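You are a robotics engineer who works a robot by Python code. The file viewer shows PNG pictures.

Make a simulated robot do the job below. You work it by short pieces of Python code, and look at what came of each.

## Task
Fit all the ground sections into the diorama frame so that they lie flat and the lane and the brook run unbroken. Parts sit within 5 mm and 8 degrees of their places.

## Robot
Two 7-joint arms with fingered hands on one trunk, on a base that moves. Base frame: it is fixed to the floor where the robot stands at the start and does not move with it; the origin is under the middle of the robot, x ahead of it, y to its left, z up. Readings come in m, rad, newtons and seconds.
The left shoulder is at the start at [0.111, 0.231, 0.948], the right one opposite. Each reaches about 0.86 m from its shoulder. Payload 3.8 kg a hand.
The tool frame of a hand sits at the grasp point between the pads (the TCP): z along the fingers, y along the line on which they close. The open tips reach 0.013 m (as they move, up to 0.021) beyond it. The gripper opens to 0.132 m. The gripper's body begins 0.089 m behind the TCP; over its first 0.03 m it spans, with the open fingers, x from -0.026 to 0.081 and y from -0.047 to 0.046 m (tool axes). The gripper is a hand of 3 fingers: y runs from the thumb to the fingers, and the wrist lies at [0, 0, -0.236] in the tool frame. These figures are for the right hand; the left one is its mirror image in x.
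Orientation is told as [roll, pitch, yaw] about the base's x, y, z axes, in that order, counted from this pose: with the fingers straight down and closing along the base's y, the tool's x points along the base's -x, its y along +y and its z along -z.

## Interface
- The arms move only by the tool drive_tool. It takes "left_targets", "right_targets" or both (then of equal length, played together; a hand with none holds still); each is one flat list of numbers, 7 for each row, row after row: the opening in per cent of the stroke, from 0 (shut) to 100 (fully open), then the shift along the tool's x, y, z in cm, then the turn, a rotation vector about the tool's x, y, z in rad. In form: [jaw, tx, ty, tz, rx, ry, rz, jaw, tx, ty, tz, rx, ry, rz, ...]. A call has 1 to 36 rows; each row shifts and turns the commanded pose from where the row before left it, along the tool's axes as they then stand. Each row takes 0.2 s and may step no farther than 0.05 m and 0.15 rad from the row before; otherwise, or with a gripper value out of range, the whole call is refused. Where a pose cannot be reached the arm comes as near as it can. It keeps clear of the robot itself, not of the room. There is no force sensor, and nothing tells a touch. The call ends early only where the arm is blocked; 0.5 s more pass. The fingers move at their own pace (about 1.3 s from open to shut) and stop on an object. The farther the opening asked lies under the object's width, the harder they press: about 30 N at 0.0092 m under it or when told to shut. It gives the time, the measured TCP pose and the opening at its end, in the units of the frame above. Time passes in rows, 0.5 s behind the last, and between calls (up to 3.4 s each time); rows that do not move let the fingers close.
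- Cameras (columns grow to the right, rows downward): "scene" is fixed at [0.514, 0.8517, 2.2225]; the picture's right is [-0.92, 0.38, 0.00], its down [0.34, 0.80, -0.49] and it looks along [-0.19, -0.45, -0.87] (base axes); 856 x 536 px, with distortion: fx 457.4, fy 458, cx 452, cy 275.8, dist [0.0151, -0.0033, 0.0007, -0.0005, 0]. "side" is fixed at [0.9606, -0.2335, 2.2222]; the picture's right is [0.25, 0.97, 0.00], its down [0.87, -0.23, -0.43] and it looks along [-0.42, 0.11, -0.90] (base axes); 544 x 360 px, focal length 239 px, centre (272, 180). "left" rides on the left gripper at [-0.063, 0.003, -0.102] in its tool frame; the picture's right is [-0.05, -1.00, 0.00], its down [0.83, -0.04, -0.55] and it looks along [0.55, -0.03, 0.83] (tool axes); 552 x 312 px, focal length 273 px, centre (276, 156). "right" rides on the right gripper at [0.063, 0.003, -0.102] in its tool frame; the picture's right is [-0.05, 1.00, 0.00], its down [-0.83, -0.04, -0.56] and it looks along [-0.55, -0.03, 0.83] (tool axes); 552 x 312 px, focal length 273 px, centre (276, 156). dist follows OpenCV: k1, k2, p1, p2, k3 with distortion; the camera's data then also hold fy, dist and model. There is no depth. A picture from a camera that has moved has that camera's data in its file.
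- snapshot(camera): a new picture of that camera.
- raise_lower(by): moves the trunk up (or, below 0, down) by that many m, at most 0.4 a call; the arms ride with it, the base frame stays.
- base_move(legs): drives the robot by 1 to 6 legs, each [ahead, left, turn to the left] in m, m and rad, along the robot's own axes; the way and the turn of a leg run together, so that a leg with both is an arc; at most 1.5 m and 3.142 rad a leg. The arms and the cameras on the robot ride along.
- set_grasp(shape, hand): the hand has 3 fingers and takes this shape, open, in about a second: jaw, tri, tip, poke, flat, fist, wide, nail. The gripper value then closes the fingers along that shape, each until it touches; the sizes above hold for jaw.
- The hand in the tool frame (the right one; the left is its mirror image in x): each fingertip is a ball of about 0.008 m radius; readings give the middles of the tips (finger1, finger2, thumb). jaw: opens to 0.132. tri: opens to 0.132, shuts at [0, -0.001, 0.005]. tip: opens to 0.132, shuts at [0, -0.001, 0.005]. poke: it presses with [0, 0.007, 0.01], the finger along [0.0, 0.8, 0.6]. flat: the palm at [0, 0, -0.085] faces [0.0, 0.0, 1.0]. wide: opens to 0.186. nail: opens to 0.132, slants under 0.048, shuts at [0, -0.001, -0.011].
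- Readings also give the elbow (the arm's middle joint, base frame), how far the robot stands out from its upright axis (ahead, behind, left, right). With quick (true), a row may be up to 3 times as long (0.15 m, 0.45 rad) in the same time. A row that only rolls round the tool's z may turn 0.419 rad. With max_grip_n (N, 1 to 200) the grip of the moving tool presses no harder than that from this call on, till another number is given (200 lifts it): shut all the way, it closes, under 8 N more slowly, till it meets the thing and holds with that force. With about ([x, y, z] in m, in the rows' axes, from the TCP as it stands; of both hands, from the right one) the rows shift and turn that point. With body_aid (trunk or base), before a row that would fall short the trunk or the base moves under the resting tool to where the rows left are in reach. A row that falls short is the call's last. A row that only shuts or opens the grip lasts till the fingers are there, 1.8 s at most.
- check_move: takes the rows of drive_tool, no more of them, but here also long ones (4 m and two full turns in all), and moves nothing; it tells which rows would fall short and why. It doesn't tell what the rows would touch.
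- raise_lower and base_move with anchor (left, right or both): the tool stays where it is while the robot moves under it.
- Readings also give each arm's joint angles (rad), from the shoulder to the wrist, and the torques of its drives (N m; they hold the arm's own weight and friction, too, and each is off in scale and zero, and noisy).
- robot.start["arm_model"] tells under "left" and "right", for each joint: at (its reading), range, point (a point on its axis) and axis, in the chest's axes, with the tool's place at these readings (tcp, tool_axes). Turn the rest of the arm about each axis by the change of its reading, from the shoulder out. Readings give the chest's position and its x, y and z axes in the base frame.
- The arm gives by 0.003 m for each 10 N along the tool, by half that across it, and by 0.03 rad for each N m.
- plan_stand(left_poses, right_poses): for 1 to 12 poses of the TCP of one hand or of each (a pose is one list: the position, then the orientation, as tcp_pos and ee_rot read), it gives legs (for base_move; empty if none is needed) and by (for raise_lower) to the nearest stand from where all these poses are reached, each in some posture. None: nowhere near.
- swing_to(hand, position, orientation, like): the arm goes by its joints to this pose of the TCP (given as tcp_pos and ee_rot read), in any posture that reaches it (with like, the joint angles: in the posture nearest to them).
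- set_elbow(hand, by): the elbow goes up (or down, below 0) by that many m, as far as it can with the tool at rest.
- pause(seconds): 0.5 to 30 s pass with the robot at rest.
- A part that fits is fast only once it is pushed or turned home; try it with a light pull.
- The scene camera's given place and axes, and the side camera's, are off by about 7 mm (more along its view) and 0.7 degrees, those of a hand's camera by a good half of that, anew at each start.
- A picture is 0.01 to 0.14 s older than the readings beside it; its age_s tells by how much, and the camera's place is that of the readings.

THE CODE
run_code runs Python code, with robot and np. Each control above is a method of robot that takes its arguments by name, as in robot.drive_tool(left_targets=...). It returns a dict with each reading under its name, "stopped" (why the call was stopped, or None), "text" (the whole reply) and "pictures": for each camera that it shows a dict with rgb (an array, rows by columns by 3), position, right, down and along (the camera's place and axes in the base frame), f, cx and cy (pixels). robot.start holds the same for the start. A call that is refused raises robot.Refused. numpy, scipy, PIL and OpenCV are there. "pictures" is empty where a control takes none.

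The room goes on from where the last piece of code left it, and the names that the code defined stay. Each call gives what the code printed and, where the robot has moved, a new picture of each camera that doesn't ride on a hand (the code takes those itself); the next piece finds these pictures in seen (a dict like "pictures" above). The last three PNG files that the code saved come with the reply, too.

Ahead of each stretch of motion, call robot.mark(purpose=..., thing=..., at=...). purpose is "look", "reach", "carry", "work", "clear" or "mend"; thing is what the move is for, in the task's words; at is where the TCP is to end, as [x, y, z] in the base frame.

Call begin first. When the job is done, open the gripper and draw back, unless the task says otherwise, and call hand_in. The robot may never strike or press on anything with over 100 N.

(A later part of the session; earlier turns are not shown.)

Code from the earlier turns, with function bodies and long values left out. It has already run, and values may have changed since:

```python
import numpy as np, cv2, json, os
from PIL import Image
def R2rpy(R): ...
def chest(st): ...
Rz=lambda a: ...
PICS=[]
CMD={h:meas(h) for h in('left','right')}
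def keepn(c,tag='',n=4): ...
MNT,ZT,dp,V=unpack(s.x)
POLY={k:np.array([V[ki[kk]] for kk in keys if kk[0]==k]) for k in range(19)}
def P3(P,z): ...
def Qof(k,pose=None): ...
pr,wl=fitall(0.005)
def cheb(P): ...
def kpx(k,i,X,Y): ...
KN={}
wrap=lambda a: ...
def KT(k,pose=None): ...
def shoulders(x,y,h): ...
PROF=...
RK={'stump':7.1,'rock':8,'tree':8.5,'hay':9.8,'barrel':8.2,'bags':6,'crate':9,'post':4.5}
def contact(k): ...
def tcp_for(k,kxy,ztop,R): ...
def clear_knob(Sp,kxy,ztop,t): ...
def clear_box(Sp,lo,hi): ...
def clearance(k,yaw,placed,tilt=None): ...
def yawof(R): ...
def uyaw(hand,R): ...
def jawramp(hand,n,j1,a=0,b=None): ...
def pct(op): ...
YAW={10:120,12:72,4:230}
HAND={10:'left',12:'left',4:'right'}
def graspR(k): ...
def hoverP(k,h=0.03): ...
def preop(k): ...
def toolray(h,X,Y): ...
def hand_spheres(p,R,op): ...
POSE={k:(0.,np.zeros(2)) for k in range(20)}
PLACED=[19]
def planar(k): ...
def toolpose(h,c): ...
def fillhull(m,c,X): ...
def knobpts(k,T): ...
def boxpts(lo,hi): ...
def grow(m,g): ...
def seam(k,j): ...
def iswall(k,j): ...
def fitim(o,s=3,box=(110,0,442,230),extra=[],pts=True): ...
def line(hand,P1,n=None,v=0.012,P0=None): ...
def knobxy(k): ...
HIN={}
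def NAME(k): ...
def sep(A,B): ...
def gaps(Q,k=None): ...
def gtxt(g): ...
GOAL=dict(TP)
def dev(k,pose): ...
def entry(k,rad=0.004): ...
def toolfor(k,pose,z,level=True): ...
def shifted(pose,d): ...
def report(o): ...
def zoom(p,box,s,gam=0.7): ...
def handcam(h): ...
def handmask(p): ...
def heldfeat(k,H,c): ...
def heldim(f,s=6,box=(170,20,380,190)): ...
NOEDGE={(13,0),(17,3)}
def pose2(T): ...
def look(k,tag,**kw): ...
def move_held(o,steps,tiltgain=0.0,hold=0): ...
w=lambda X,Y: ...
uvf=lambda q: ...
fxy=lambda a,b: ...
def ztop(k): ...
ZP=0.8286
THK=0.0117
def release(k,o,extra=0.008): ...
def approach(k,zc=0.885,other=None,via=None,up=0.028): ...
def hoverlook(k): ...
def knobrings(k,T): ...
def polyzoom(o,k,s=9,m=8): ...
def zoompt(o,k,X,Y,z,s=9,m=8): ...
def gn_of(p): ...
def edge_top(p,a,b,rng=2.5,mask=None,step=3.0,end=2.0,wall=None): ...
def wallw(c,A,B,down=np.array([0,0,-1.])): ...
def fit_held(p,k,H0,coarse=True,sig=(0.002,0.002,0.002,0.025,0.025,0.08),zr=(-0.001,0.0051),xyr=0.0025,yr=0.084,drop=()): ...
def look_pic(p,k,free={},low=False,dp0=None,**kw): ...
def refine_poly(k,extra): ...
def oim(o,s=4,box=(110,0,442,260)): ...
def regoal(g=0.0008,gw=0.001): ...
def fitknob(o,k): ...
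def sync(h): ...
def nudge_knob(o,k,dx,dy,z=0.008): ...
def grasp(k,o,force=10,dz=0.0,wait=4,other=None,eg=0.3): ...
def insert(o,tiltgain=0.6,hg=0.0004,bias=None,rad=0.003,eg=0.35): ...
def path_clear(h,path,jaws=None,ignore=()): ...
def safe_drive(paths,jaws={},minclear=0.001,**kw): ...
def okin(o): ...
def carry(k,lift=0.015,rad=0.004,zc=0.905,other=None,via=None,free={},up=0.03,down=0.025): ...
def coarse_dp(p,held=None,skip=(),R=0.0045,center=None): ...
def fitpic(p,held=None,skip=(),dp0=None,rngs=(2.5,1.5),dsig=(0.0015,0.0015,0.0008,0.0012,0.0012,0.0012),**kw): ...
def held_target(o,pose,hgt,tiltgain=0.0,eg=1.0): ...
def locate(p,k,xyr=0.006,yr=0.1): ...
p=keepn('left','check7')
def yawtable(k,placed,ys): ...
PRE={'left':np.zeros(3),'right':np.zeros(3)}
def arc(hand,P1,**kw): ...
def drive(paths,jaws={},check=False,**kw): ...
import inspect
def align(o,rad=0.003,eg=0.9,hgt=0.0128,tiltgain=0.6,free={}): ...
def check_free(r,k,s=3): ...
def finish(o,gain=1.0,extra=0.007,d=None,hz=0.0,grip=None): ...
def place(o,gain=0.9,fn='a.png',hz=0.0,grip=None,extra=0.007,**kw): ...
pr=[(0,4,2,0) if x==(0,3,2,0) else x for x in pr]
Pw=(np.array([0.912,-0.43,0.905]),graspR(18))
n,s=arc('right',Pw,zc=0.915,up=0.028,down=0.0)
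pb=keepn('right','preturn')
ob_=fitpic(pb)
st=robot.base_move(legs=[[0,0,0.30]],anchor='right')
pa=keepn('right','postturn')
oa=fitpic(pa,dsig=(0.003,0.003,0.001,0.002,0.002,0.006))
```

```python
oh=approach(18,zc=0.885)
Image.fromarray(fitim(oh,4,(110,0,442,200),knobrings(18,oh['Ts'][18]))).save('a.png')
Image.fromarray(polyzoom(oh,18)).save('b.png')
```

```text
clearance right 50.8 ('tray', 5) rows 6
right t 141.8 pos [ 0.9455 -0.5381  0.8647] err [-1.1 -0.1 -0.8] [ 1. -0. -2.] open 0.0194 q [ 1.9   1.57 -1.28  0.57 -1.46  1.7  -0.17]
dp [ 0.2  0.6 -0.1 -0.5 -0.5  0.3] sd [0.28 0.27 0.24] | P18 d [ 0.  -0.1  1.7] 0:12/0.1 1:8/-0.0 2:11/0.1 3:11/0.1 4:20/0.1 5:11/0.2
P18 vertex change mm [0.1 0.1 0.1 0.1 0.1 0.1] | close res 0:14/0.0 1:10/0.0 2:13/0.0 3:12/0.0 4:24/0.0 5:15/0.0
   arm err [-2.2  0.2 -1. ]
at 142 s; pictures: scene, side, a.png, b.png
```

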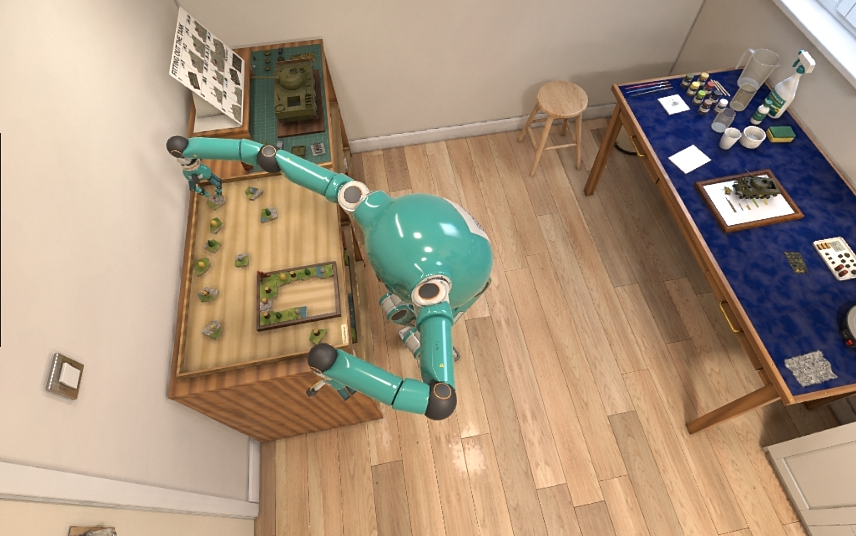

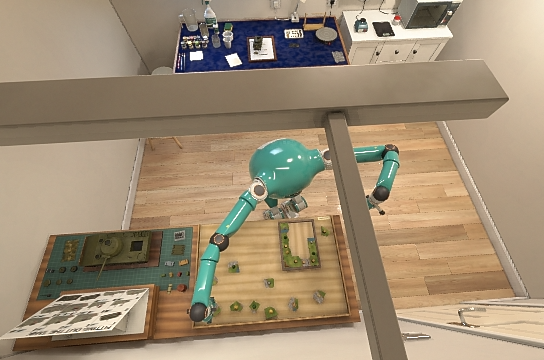

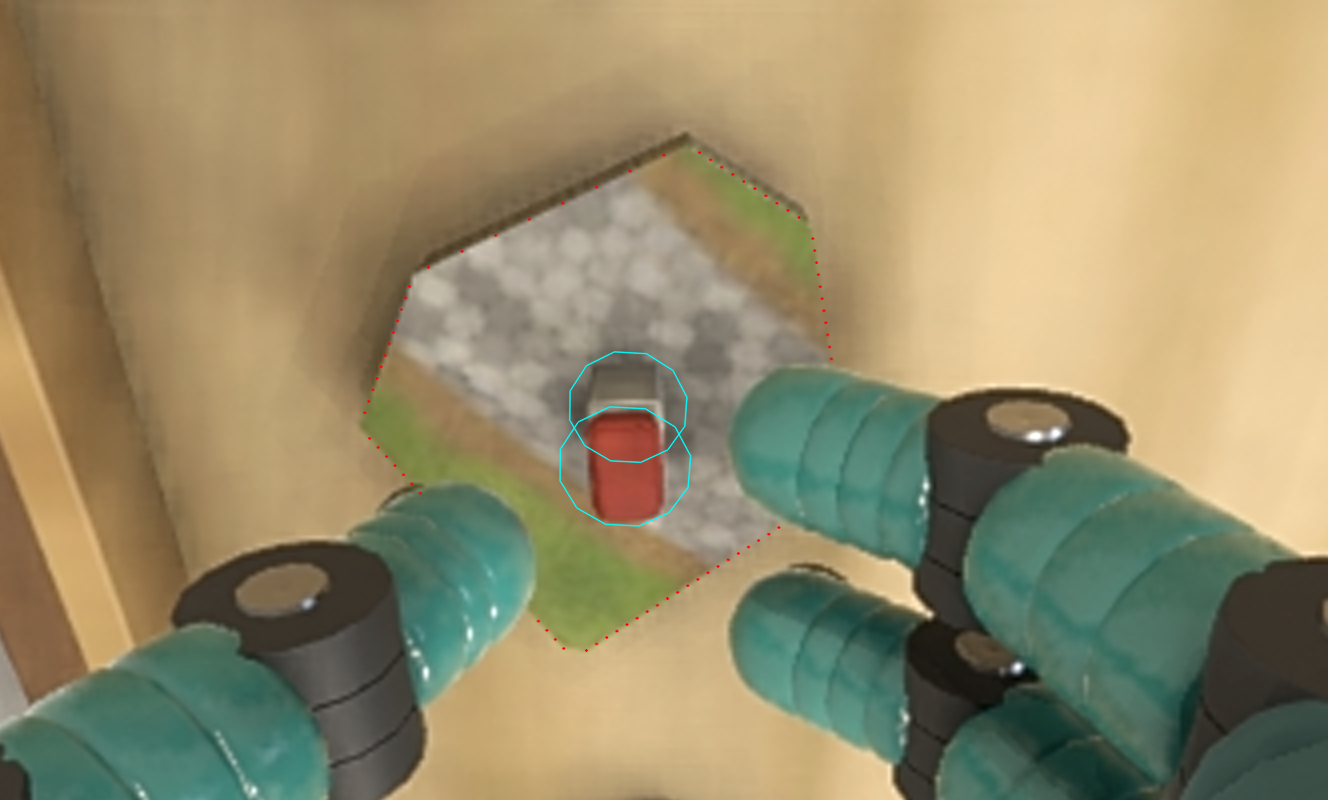

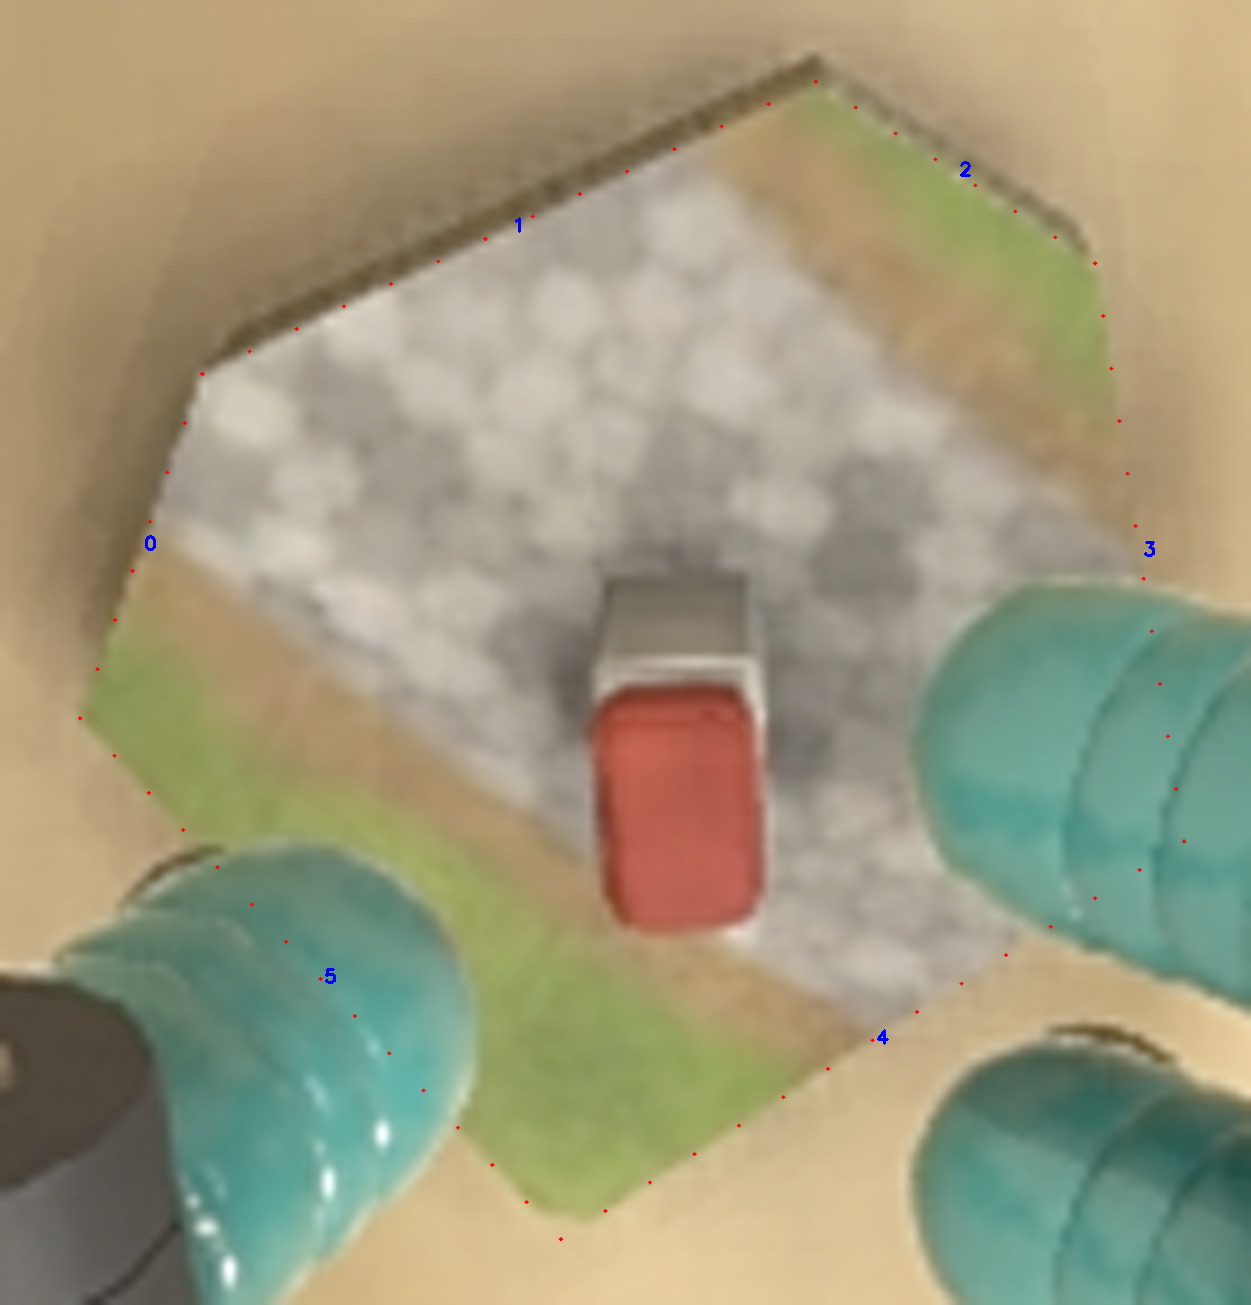

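```python
def chamfer(oh,k,vi,pa,pb):
    global pr,wl
    P=POLY[k];a=zoompt(oh,k,*pa,ZT);b=zoompt(oh,k,*pb,ZT);print('chamfer',((a-P[vi])*1000).round(1),((b-P[vi])*1000).round(1))
    POLY[k]=np.vstack([P[:vi],a,b,P[vi+1:]]);u=lambda m,j:j+1 if m==k and j>=vi else j
    pr=[(a_,u(a_,j),m,u(m,i)) for a_,j,m,i in pr];wl=[(a_,u(a_,j),w) for a_,j,w in wl]
    for e in list(NOEDGE):
        if e[0]==k:NOEDGE.discard(e);NOEDGE.add((k,u(*e)))
chamfer(oh,18,5,(593,1219),(540,1215))
print([x for x in pr if 18 in(x[0],x[2])])
f=grasp(18,oh,eg=0.4)
Image.fromarray(heldim(f,4,(150,0,400,200))).save('a.png')
```

```text
chamfer [-2.6 -1.2] [ 0.9 -2.2]
[(2, 1, 18, 4), (4, 1, 18, 0), (9, 3, 18, 6), (10, 3, 18, 2), (12, 0, 18, 1), (16, 1, 18, 3)]
   clearance right 31.8 ('tray', 3) rows 9
right t 144.3 pos [ 0.9474 -0.5382  0.8351] err [-0.1 -0.1 -0.5] [ 1. -1. -2.] open 0.0035 q [ 1.82  1.57 -1.27  0.61 -1.41  1.64 -0.14]
tips [[0.0119, 0.0097, 0.0047], [-0.0115, 0.008, 0.0044], [-0.0002, -0.0092, 0.0036]]
held d [ -0.1  -0.2   0.4  -3.2  -1.5 -14.5] sd [ 0.1  0.1  0.3 10.3  7.5  4.6] t0:17/0.0 t1:35/-0.1 b1:32/0.6 t2:16/0.0 t3:12/-0.0 t4:9/0.0 t6:14/-0.1
tool-target mm [ 0.4  1.6 -0.6] arm err [-0.5  1.7 -0.7] knob in tool [ 1.5  0.4 14.7] expected open 0.0065
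at 144 s; pictures: scene, side, a.png
```

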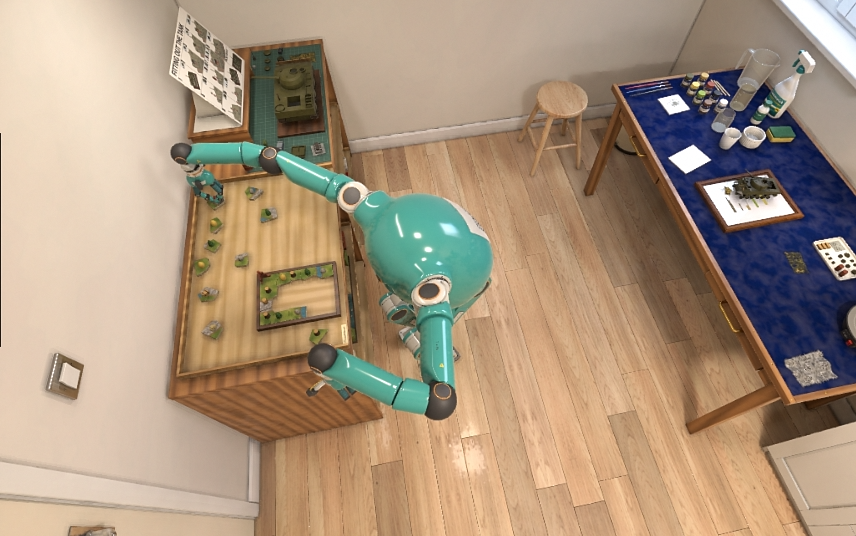

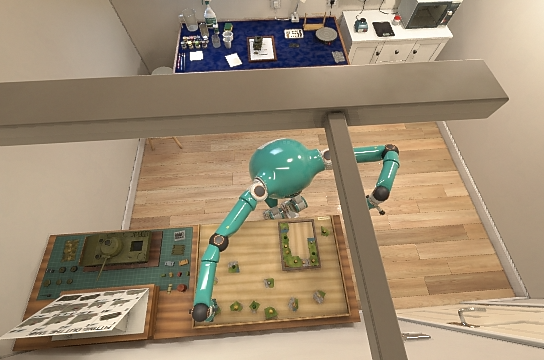

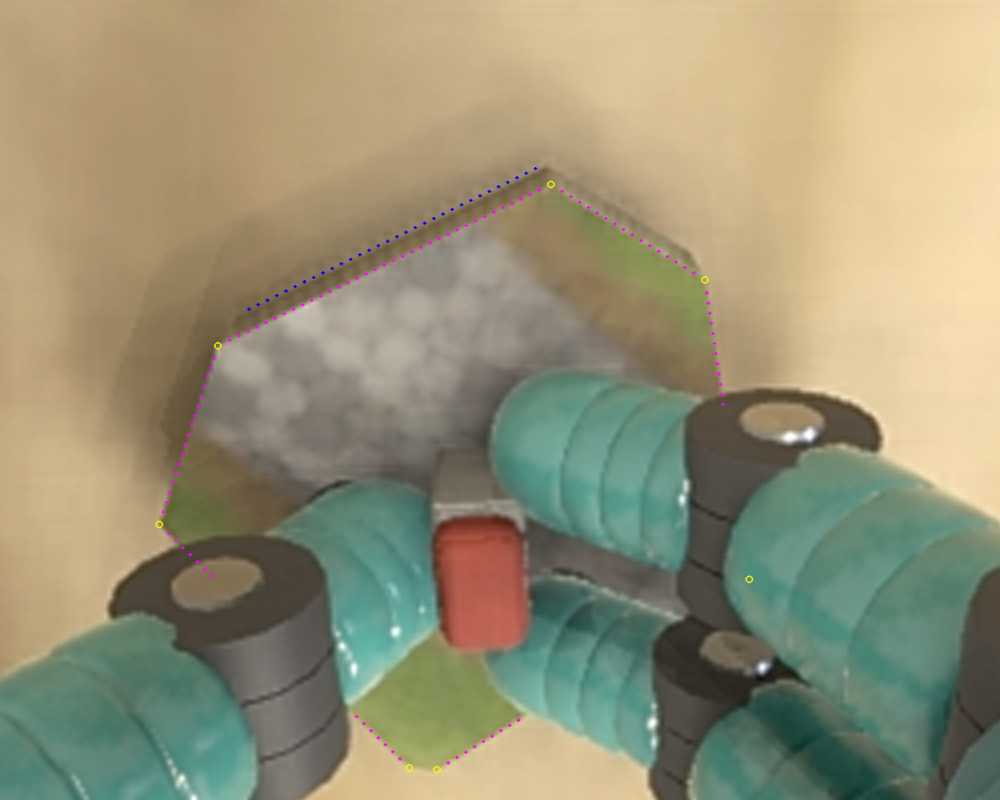

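```python
o=carry(18,zc=0.928,via=np.array([-0.035,0.0]),rad=0.005,free={9:0.0005,4:0.0005,12:0.0005,10:0.0005})
Image.fromarray(oim(o,3)).save('a.png')
```

```text
goal dev [-0.1 -0.6  0. ] gaps 10:1.4 12:1.3 4:0.3 9:1.8 0:1.9 | entry [-0.9 -0.4] 10:1.4 12:2.1 4:1.3 9:2.1 0:1.4
   clearance right 11.3 (12, 19) rows 21
right t 148.9 pos [ 0.8028 -0.0015  0.8565] err [ 0.1  0.2 -1.8] [-2.  1. -6.] open 0.0027 q [ 2.11  1.13 -1.23  1.92 -1.38  1.65  0.65]
held d [  2.6   2.    1.  -10.1   9.4 -50. ] sd [ 0.2  0.2  0.6 16.8 11.5  8.4] t0:15/-0.1 t1:12/0.2 b1:16/-0.1 t2:15/-0.0 t3:3/-0.0 t6:7/0.1
dp [-1.   0.6 -1.  -0.2 -0.1  1.3] sd [0.21 0.22 0.18] | P10 d [-0.1  0.  -0.6] 2:29/-0.0
   vs goal u,v 0.5 -3.3 th 2.5; height 11.9; tilt [0.2 1.1] gaps 10:-2.2 12:-0.3 4:1.4 9:4.3 0:4.5 | arm err [ 0.4  0.4 -2.1] [-3.  0. -5.]
at 149 s; pictures: scene, side, a.png
```

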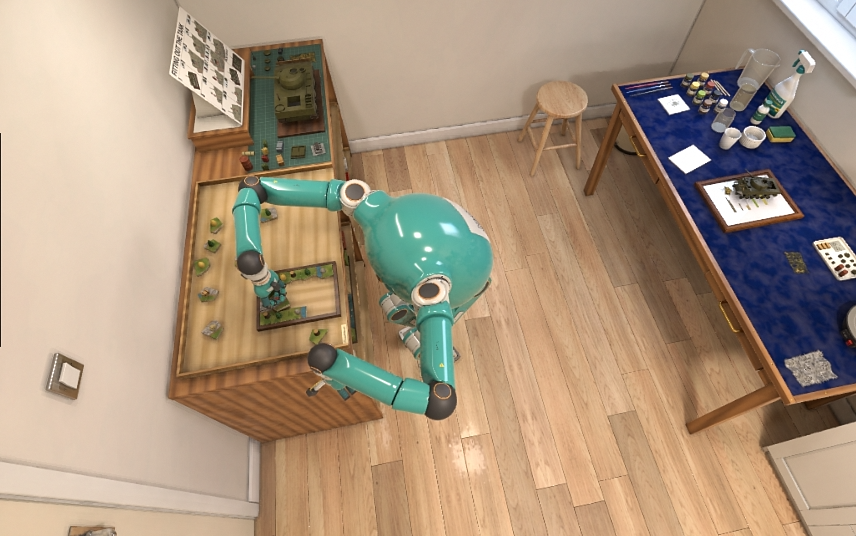

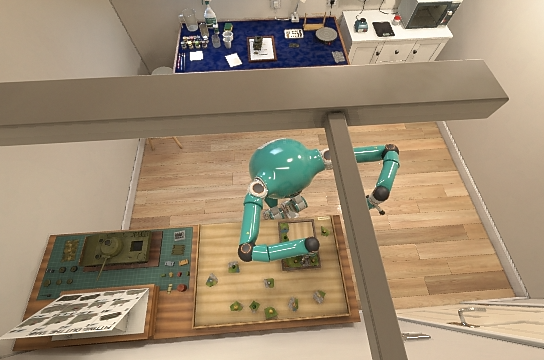

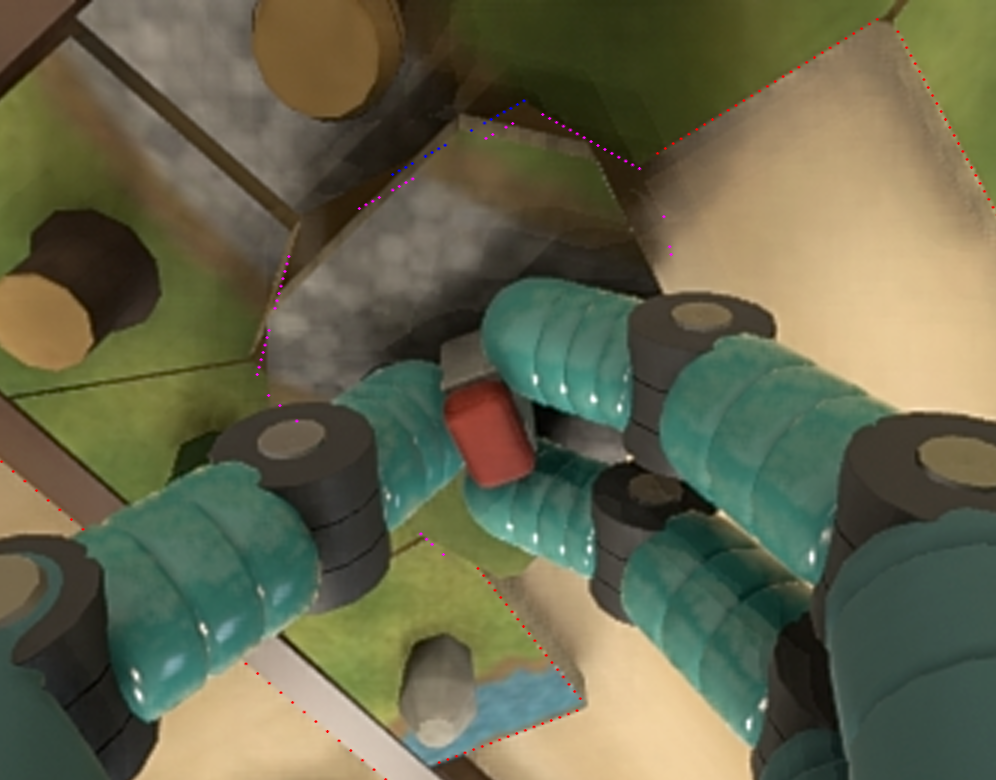

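```python
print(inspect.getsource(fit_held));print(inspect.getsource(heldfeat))
print(st['right_fingertips'],st['right_opening'])
p=keepn('right','over18b');print(p['st']['right_fingertips'])
H0=PICS[-3].get('H') 
Image.fromarray(zoom(p,(150,10,400,230),5)).save('a.png')
```

```text
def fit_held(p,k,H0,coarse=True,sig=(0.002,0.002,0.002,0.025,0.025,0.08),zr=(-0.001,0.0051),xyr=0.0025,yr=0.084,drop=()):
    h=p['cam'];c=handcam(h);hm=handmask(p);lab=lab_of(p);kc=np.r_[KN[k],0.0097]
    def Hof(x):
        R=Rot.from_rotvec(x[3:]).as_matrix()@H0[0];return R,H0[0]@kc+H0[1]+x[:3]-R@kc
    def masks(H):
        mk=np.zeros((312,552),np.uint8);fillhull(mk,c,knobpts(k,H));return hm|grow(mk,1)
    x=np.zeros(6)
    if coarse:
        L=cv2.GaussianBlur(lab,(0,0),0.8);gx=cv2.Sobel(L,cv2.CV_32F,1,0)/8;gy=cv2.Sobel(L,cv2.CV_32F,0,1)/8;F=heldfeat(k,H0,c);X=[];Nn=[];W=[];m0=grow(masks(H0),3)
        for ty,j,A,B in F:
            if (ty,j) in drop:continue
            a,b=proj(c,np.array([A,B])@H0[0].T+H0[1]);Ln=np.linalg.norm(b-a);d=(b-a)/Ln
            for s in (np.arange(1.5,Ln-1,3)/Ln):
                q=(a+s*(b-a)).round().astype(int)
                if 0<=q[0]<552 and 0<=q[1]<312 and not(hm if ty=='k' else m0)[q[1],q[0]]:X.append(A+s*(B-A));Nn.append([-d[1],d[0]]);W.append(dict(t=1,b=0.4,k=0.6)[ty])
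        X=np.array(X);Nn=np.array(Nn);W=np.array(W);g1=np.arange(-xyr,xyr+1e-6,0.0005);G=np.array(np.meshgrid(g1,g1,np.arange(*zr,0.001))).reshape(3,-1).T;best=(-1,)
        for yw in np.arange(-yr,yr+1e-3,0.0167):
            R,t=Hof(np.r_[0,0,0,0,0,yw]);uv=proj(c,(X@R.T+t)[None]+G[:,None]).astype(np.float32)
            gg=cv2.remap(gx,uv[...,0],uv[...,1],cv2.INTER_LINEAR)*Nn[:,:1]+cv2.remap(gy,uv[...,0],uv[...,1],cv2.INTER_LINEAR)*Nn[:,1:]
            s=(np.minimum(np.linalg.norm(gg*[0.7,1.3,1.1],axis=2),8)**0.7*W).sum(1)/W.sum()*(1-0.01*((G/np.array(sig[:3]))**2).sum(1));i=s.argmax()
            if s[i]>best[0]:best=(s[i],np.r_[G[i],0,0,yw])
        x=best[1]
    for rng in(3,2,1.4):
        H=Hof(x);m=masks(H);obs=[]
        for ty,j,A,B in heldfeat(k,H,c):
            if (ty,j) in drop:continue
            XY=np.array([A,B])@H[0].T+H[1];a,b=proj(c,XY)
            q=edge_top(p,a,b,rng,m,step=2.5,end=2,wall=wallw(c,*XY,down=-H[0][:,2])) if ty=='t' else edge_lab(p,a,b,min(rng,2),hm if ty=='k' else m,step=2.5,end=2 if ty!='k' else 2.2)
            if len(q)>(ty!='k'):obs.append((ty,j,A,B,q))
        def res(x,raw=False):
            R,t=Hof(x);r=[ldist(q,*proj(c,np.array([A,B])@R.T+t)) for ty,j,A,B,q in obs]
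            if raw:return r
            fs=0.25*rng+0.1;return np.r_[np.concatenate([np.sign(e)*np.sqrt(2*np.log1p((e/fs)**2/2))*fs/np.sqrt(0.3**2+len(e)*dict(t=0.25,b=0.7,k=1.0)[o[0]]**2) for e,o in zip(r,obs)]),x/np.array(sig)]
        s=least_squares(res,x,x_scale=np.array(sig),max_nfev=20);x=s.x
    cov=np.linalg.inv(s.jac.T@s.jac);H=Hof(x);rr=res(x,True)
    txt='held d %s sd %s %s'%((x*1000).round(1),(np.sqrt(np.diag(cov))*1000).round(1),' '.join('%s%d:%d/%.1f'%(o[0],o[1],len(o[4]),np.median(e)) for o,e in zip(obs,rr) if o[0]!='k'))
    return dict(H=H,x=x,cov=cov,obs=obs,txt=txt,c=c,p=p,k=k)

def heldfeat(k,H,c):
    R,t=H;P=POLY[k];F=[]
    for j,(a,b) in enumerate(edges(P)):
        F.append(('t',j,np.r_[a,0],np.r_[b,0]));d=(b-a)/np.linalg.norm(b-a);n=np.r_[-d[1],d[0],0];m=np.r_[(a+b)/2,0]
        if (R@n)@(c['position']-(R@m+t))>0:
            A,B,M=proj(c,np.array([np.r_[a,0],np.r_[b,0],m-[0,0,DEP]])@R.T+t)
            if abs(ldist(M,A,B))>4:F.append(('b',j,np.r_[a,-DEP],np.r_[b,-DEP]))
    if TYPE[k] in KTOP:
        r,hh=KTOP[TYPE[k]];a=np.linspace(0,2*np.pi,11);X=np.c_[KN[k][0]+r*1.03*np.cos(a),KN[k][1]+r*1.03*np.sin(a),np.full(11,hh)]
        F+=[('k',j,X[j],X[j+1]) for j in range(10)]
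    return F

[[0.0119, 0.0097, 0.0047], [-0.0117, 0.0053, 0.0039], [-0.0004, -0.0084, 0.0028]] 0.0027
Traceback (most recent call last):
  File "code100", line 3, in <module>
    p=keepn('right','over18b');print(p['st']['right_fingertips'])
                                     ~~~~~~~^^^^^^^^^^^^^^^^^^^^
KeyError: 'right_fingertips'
at 149 s; pictures: none, as the robot has not moved
```

```python
p=PICS[-1];print(p['st'].keys())
Hg=f['H'];kc=np.r_[KN[18],0.0097]
def turnH(H,a,d=(0,0,0)):
    R=Rz(a)@H[0];return R,H[0]@kc+H[1]+np.array(d)-R@kc
ims=[]
f2=fit_held(p,18,turnH(Hg,-0.33),yr=0.12,xyr=0.003,zr=(-0.002,0.0041),sig=(0.003,0.003,0.002,0.04,0.04,0.15));print(f2['txt'])
f3=fit_held(p,18,turnH(Hg,0.33),yr=0.12,xyr=0.003,zr=(-0.002,0.0041),sig=(0.003,0.003,0.002,0.04,0.04,0.15));print(f3['txt'])
Image.fromarray(np.hstack([heldim(f2,5,(170,20,370,220)),heldim(f3,5,(170,20,370,220))])).save('a.png')
```

```text
dict_keys(['stopped', 'taken'])
held d [ 0.6  1.1 -0.1 39.7  2.5 30.8] sd [ 0.1  0.2  0.4 15.4  8.8  4.9] t0:14/-0.0 t1:12/0.0 t2:17/-0.0 b2:15/-0.0 t3:22/0.0 t4:3/-0.1 t6:13/0.1
held d [  -2.3    0.8    2.8  -14.9    8.  -106.7] sd [ 0.3  0.3  0.6 21.5 25.9 15.7] t0:13/-0.1 t1:3/0.2 b1:6/-0.0 t2:4/-0.1 t3:2/0.5 t6:8/0.1
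at 149 s; pictures: a.png
```

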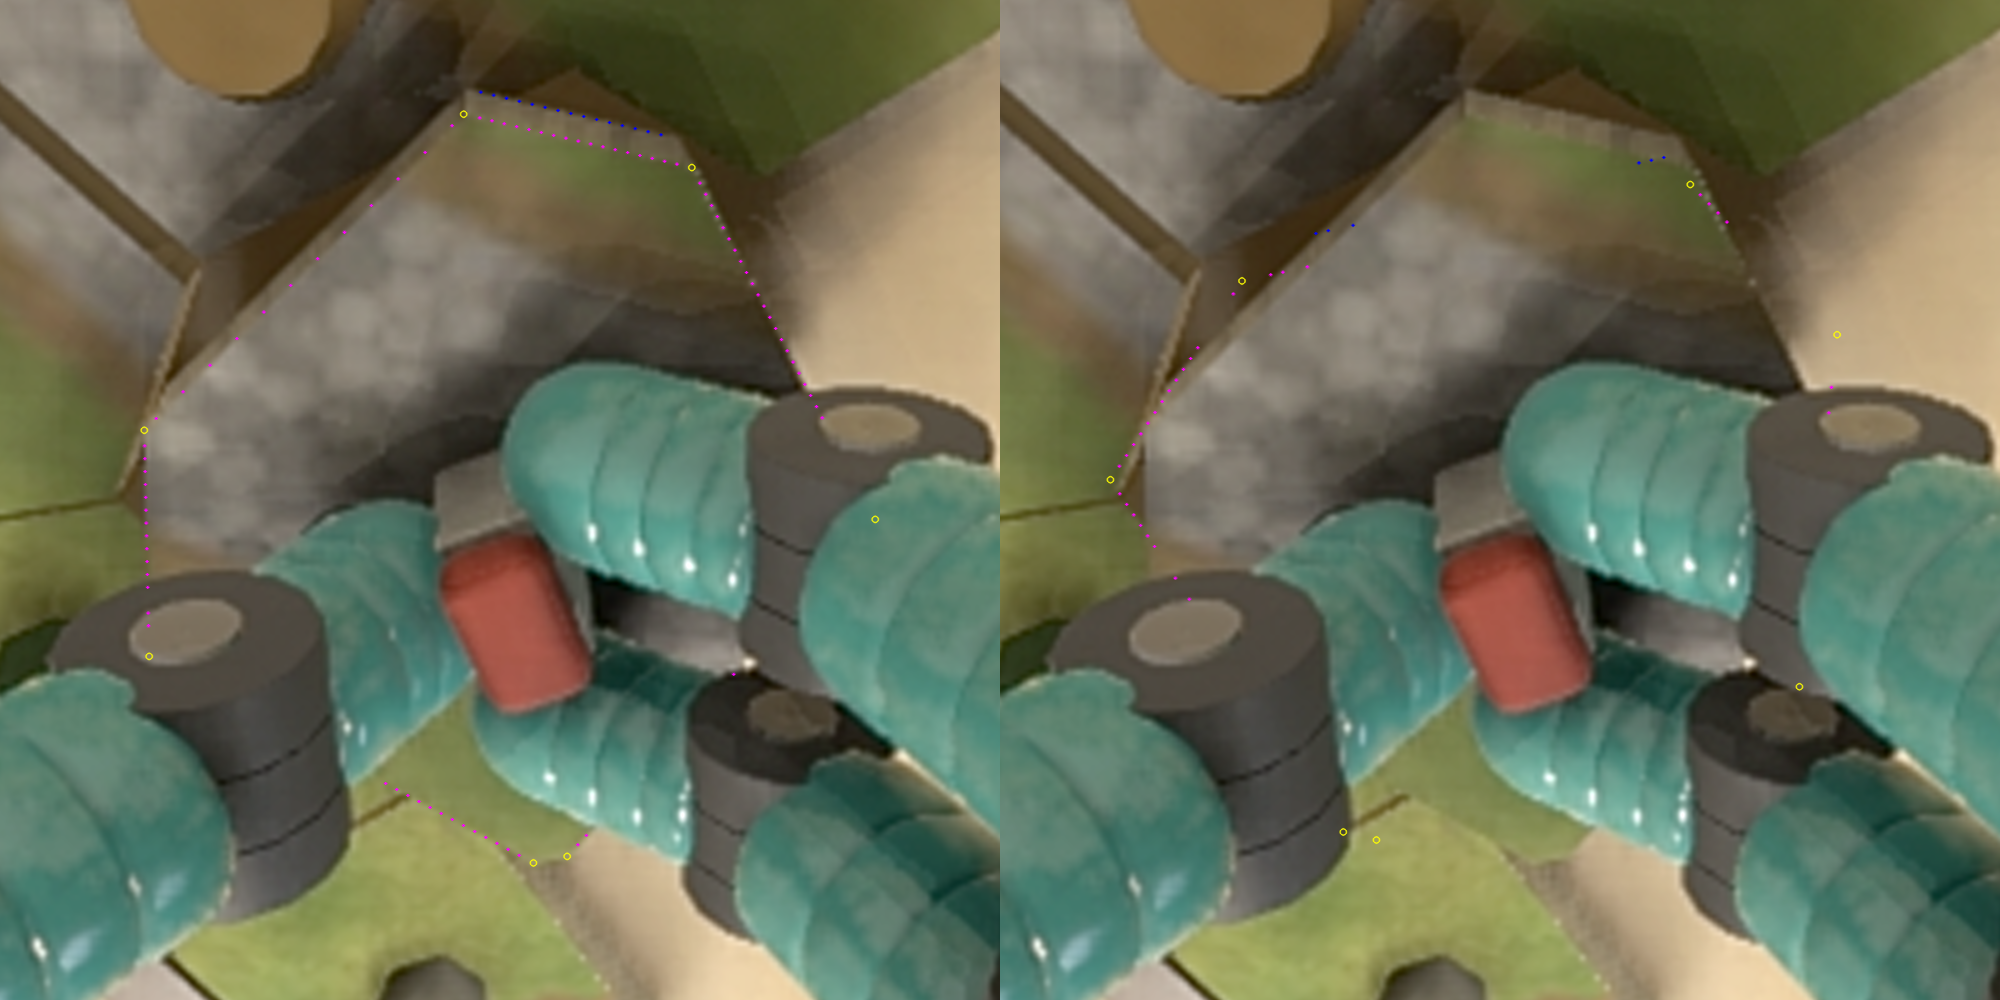

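```python
HIN[18]=f2['H']
o=look_pic(keepn('right','over18c'),18,coarse=False,sig=(0.001,0.001,0.001,0.04,0.04,0.03),free={9:0.0005,4:0.0005,12:0.0005,10:0.0005})
Rk,tk=o['Ts'][18];print('corner bottom heights',((P3(POLY[18],-THK)@Rk.T+tk)[:,2]-ZP).round(4)*1000)
for k in PLACED: print(k,dev(k,POSE[k]),gtxt(gaps(Qof(k,POSE),k)))
Image.fromarray(oim(o,3,(0,0,552,312))).save('a.png')
```

```text
held d [ 0.   0.  -0.1 -1.2  1.2 -0.5] sd [ 0.1  0.2  0.4 17.1  8.7  4.6] t0:15/-0.1 t1:12/0.0 t2:17/0.0 b2:15/0.0 t3:22/0.1 t4:2/-0.1 t6:13/0.1
dp [-0.9  0.6 -1.  -0.2 -0.1  1.3] sd [0.2  0.21 0.18] | P4 d [-0.3 -0.1 -3.8] 1:2/-0.1 | P10 d [0.  0.1 1.9] 2:31/0.0 3:6/0.0 | P12 d [-0.   0.  -3.8] 0:10/-0.0
   vs goal u,v -0.9 -1.1 th 16.9; height 13.2; tilt [-1.4 -1.1] gaps 10:-0.1 12:-3.0 4:0.7 9:-1.4 0:6.4 | arm err [ 0.4  0.4 -2.1] [-3.  0. -5.]
corner bottom heights [2.5 2.4 1.7 1.1 0.4 1.1 1.2]
19 [0. 0. 0.] 10:-0.1 5:0.6 far:1.5 right:1.5
10 [ 0.8 -0.6  0.4] 19:-0.1 12:-0.7 5:1.0 far:0.4
12 [ 0.5 -2.   0.2] 10:-0.7 4:2.1 far:0.7
4 [-1.  -0.7  0.8] 12:2.1 9:0.6 far:2.0 left:1.6
5 [ 0.4 -0.6  0.1] 19:0.6 10:1.0 8:0.6 right:0.8
8 [ 0.4 -0.5  0.7] 5:0.6 7:1.5 right:0.7
7 [-0.3 -0.7  0. ] 8:1.5 1:0.7 right:0.4
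1 [ 0.  -1.   0.6] 7:0.7 near:1.2 right:0.1
9 [-0.6  0.3 -0.2] 4:0.6 0:0.6 left:0.8
0 [-0.8 -0.1 -1.2] 9:0.6 left:0.7
at 149 s; pictures: a.png
```

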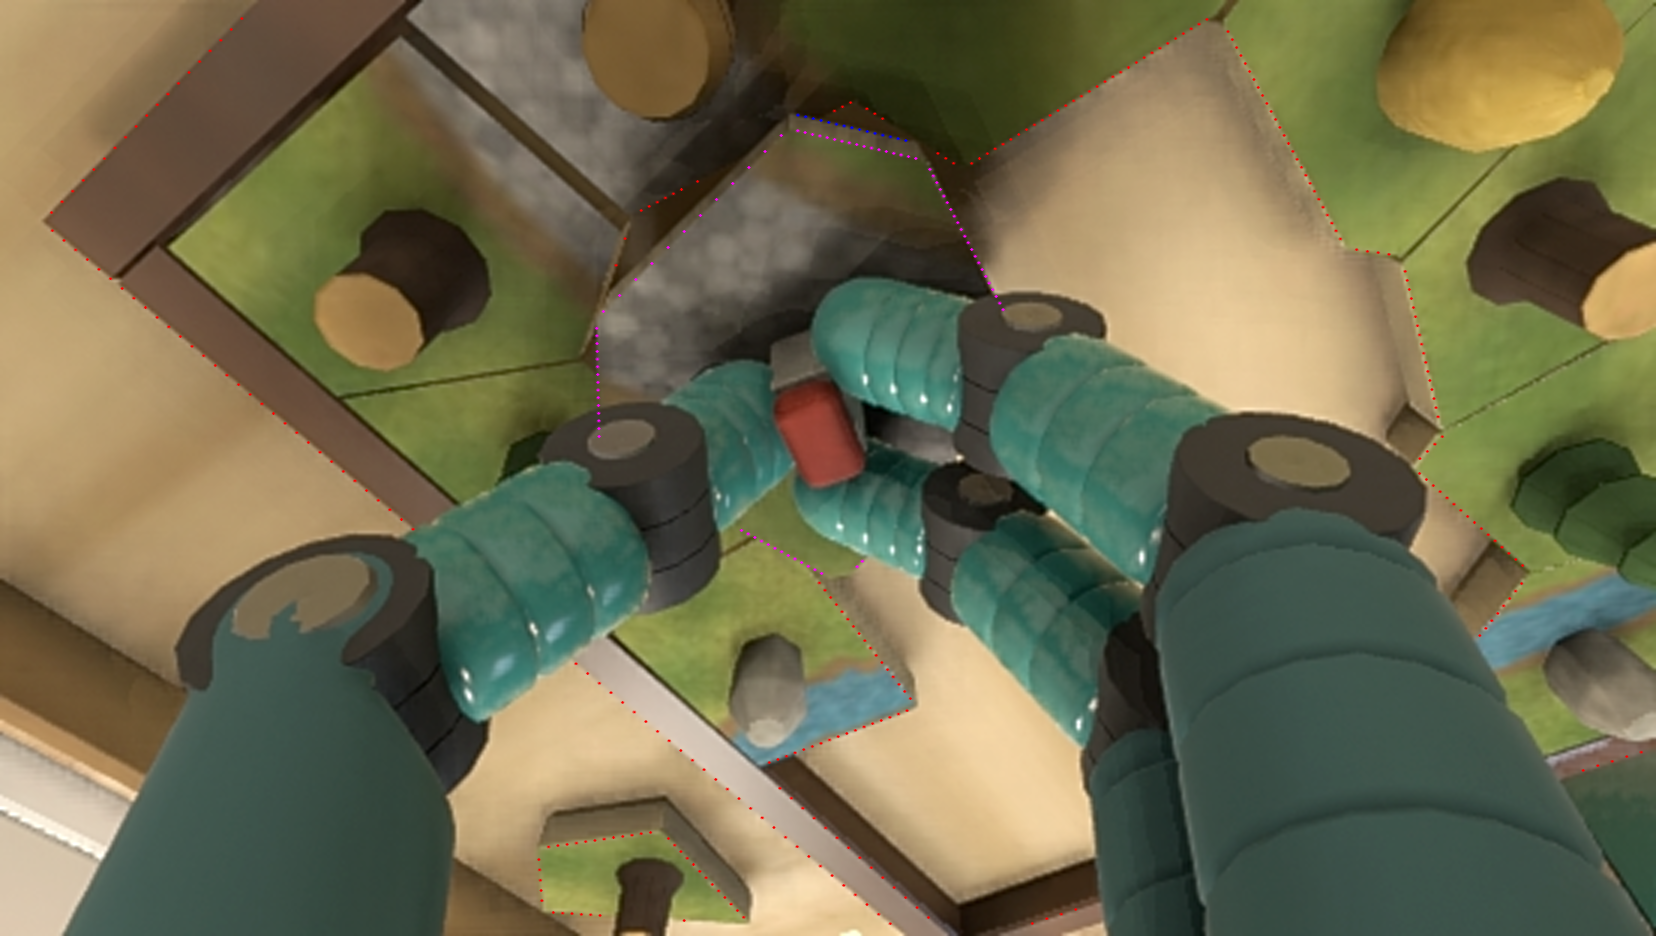

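```python
def align(o,rad=0.003,eg=0.9,hgt=0.0128,tiltgain=0.6,free={},n=1):
    k=o['held'];h=HAND[k];regoal();d=entry(k,rad)
    P=held_target(o,shifted(GOAL[k],d),hgt,tiltgain,eg);drive({h:line(h,P,n)});return look(k,'al',free=free,coarse=False,sig=(0.001,0.001,0.001,0.02,0.02,0.04))
o=align(o,eg=0.5,hgt=0.0138,n=4,free={4:0.0004,12:0.0004,10:0.0004})
Image.fromarray(oim(o,3,(0,0,552,312))).save('a.png')
```

```text
right t 150.0 pos [ 8.036e-01 -6.000e-04  8.586e-01] err [0.7 1.  1. ] [-2. -2.  5.] open 0.0027 q [ 2.14  1.13 -1.26  1.91 -1.35  1.64  0.92]
held d [-0.  -0.1 -0.1 -1.6 -0.1 -1.6] sd [ 0.1  0.2  0.4 13.9  8.3  4.7] t0:14/-0.0 t1:12/-0.0 t2:17/-0.0 b2:15/-0.2 t3:22/0.1 t4:2/-0.1 t6:2/0.1
dp [-0.6  0.8 -0.9 -0.4  0.2 -0.1] sd [0.21 0.22 0.18] | P1 d [ 0.3  0.2 -0.8] 0:8/-0.5 4:4/0.1 | P10 d [0.1 0.  2.9] 2:15/0.0 3:12/-0.0 | P12 d [ 0.  -0.  -1.6] 0:11/-0.0
   vs goal u,v -1.5 -0.8 th 0.7; height 14.9; tilt [-0.8 -0.2] gaps 10:1.2 12:2.8 4:1.6 9:2.2 0:1.1 | arm err [-0.1  0.9  0.2] [-3. -4.  5.]
at 150 s; pictures: scene, side, a.png
```

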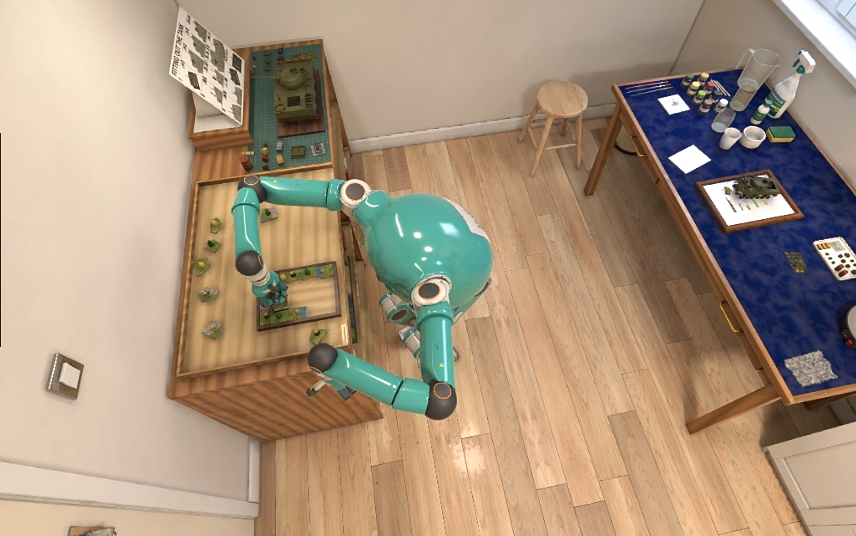

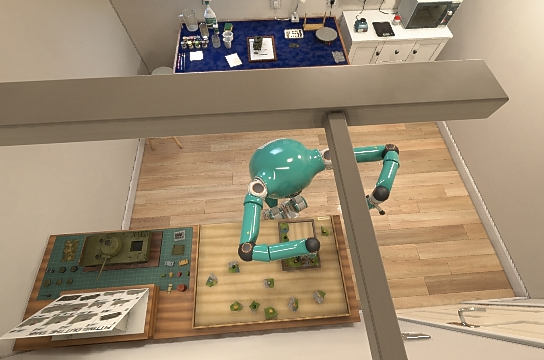

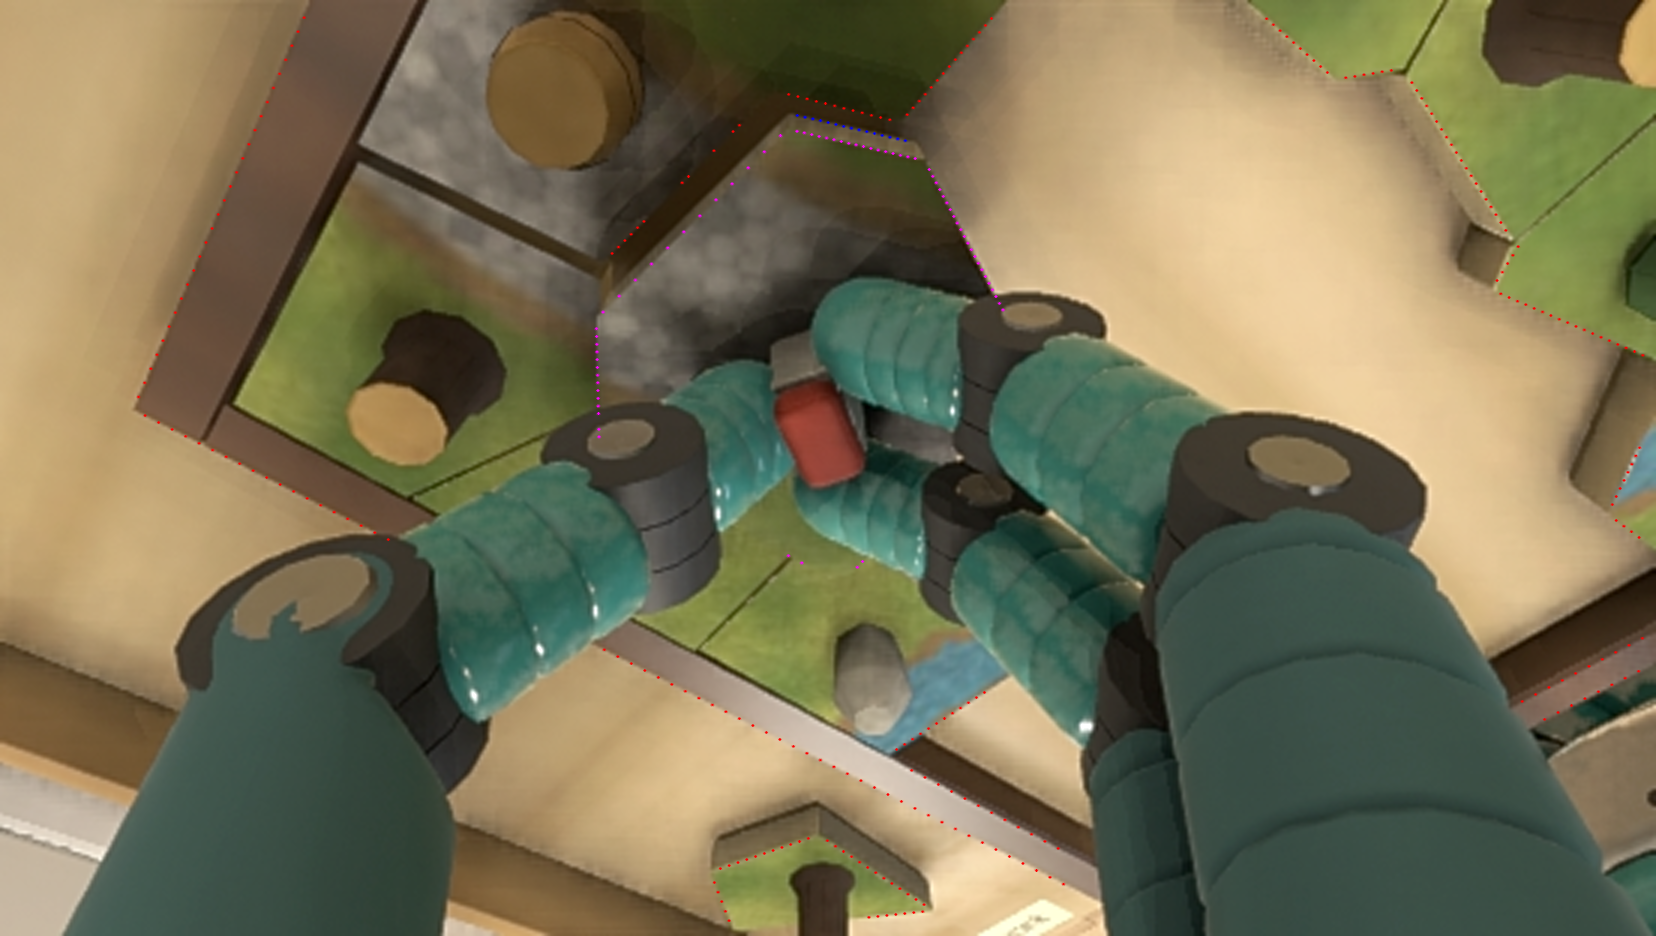

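```python
r=place(o,eg=0.6,extra=0.011,hz=-0.0003,grip=4)
g=check_free(r,18)
```

```text
entry gaps 10:1.2 12:2.6 4:1.5 9:2.5 0:1.3 goal gaps 10:1.3 12:1.5 4:-0.0 9:1.8 0:1.8
right t 151.4 pos [ 0.8054 -0.0016  0.8427] err [ 0.8 -0.3 -0.3] [ 2. -4.  2.] open 0.0028 q [ 2.11  1.13 -1.27  1.91 -1.37  1.62  0.93]
held d [-0.2  0.2 -0.1 -1.3 -3.2 -1.4] sd [ 0.4  0.2  0.4  9.8  9.2 11.5] t3:22/0.1 t4:2/-0.1
dp [-1.4  0.4 -1.7 -0.5 -0.4  0.4] sd [0.17 0.2  0.16] | P4 d [0.4 0.2 3.9] 1:4/0.3
   vs goal u,v -1.5 -0.6 th -0.2; height -0.3; tilt [-0.2 -0.5] gaps 10:1.4 12:2.8 4:1.6 9:2.4 0:1.0 | arm err [-1.3  0.7 -0.5] [ 2. -4. -1.]
open 0.0212 dp [-0.5  0.5 -0.9 -0.6  0.   0.1] sd [0.2  0.21 0.17] | P18 d [-0.1  0.   8.8] 4:7/0.0
   placed: dev [-0.3 -0.6  0.5] gaps 10:1.3 12:1.5 4:0.0 9:1.6 0:1.7
held d [ 1.8 -0.5 -0.4  0.2 -0.5  1.9] sd [0.1 0.1 0.2 3.  2.8 6.9] t0:10/-0.4 t1:12/-0.0 t2:16/0.1 t3:14/-1.8 t4:5/-2.2 t6:20/-0.0
   located: dev [ 1.2 -1.6  0.4] gaps 10:-0.3 12:-0.1 4:-0.7 9:2.7 0:3.5
at 154 s; pictures: scene, side, a.png
```

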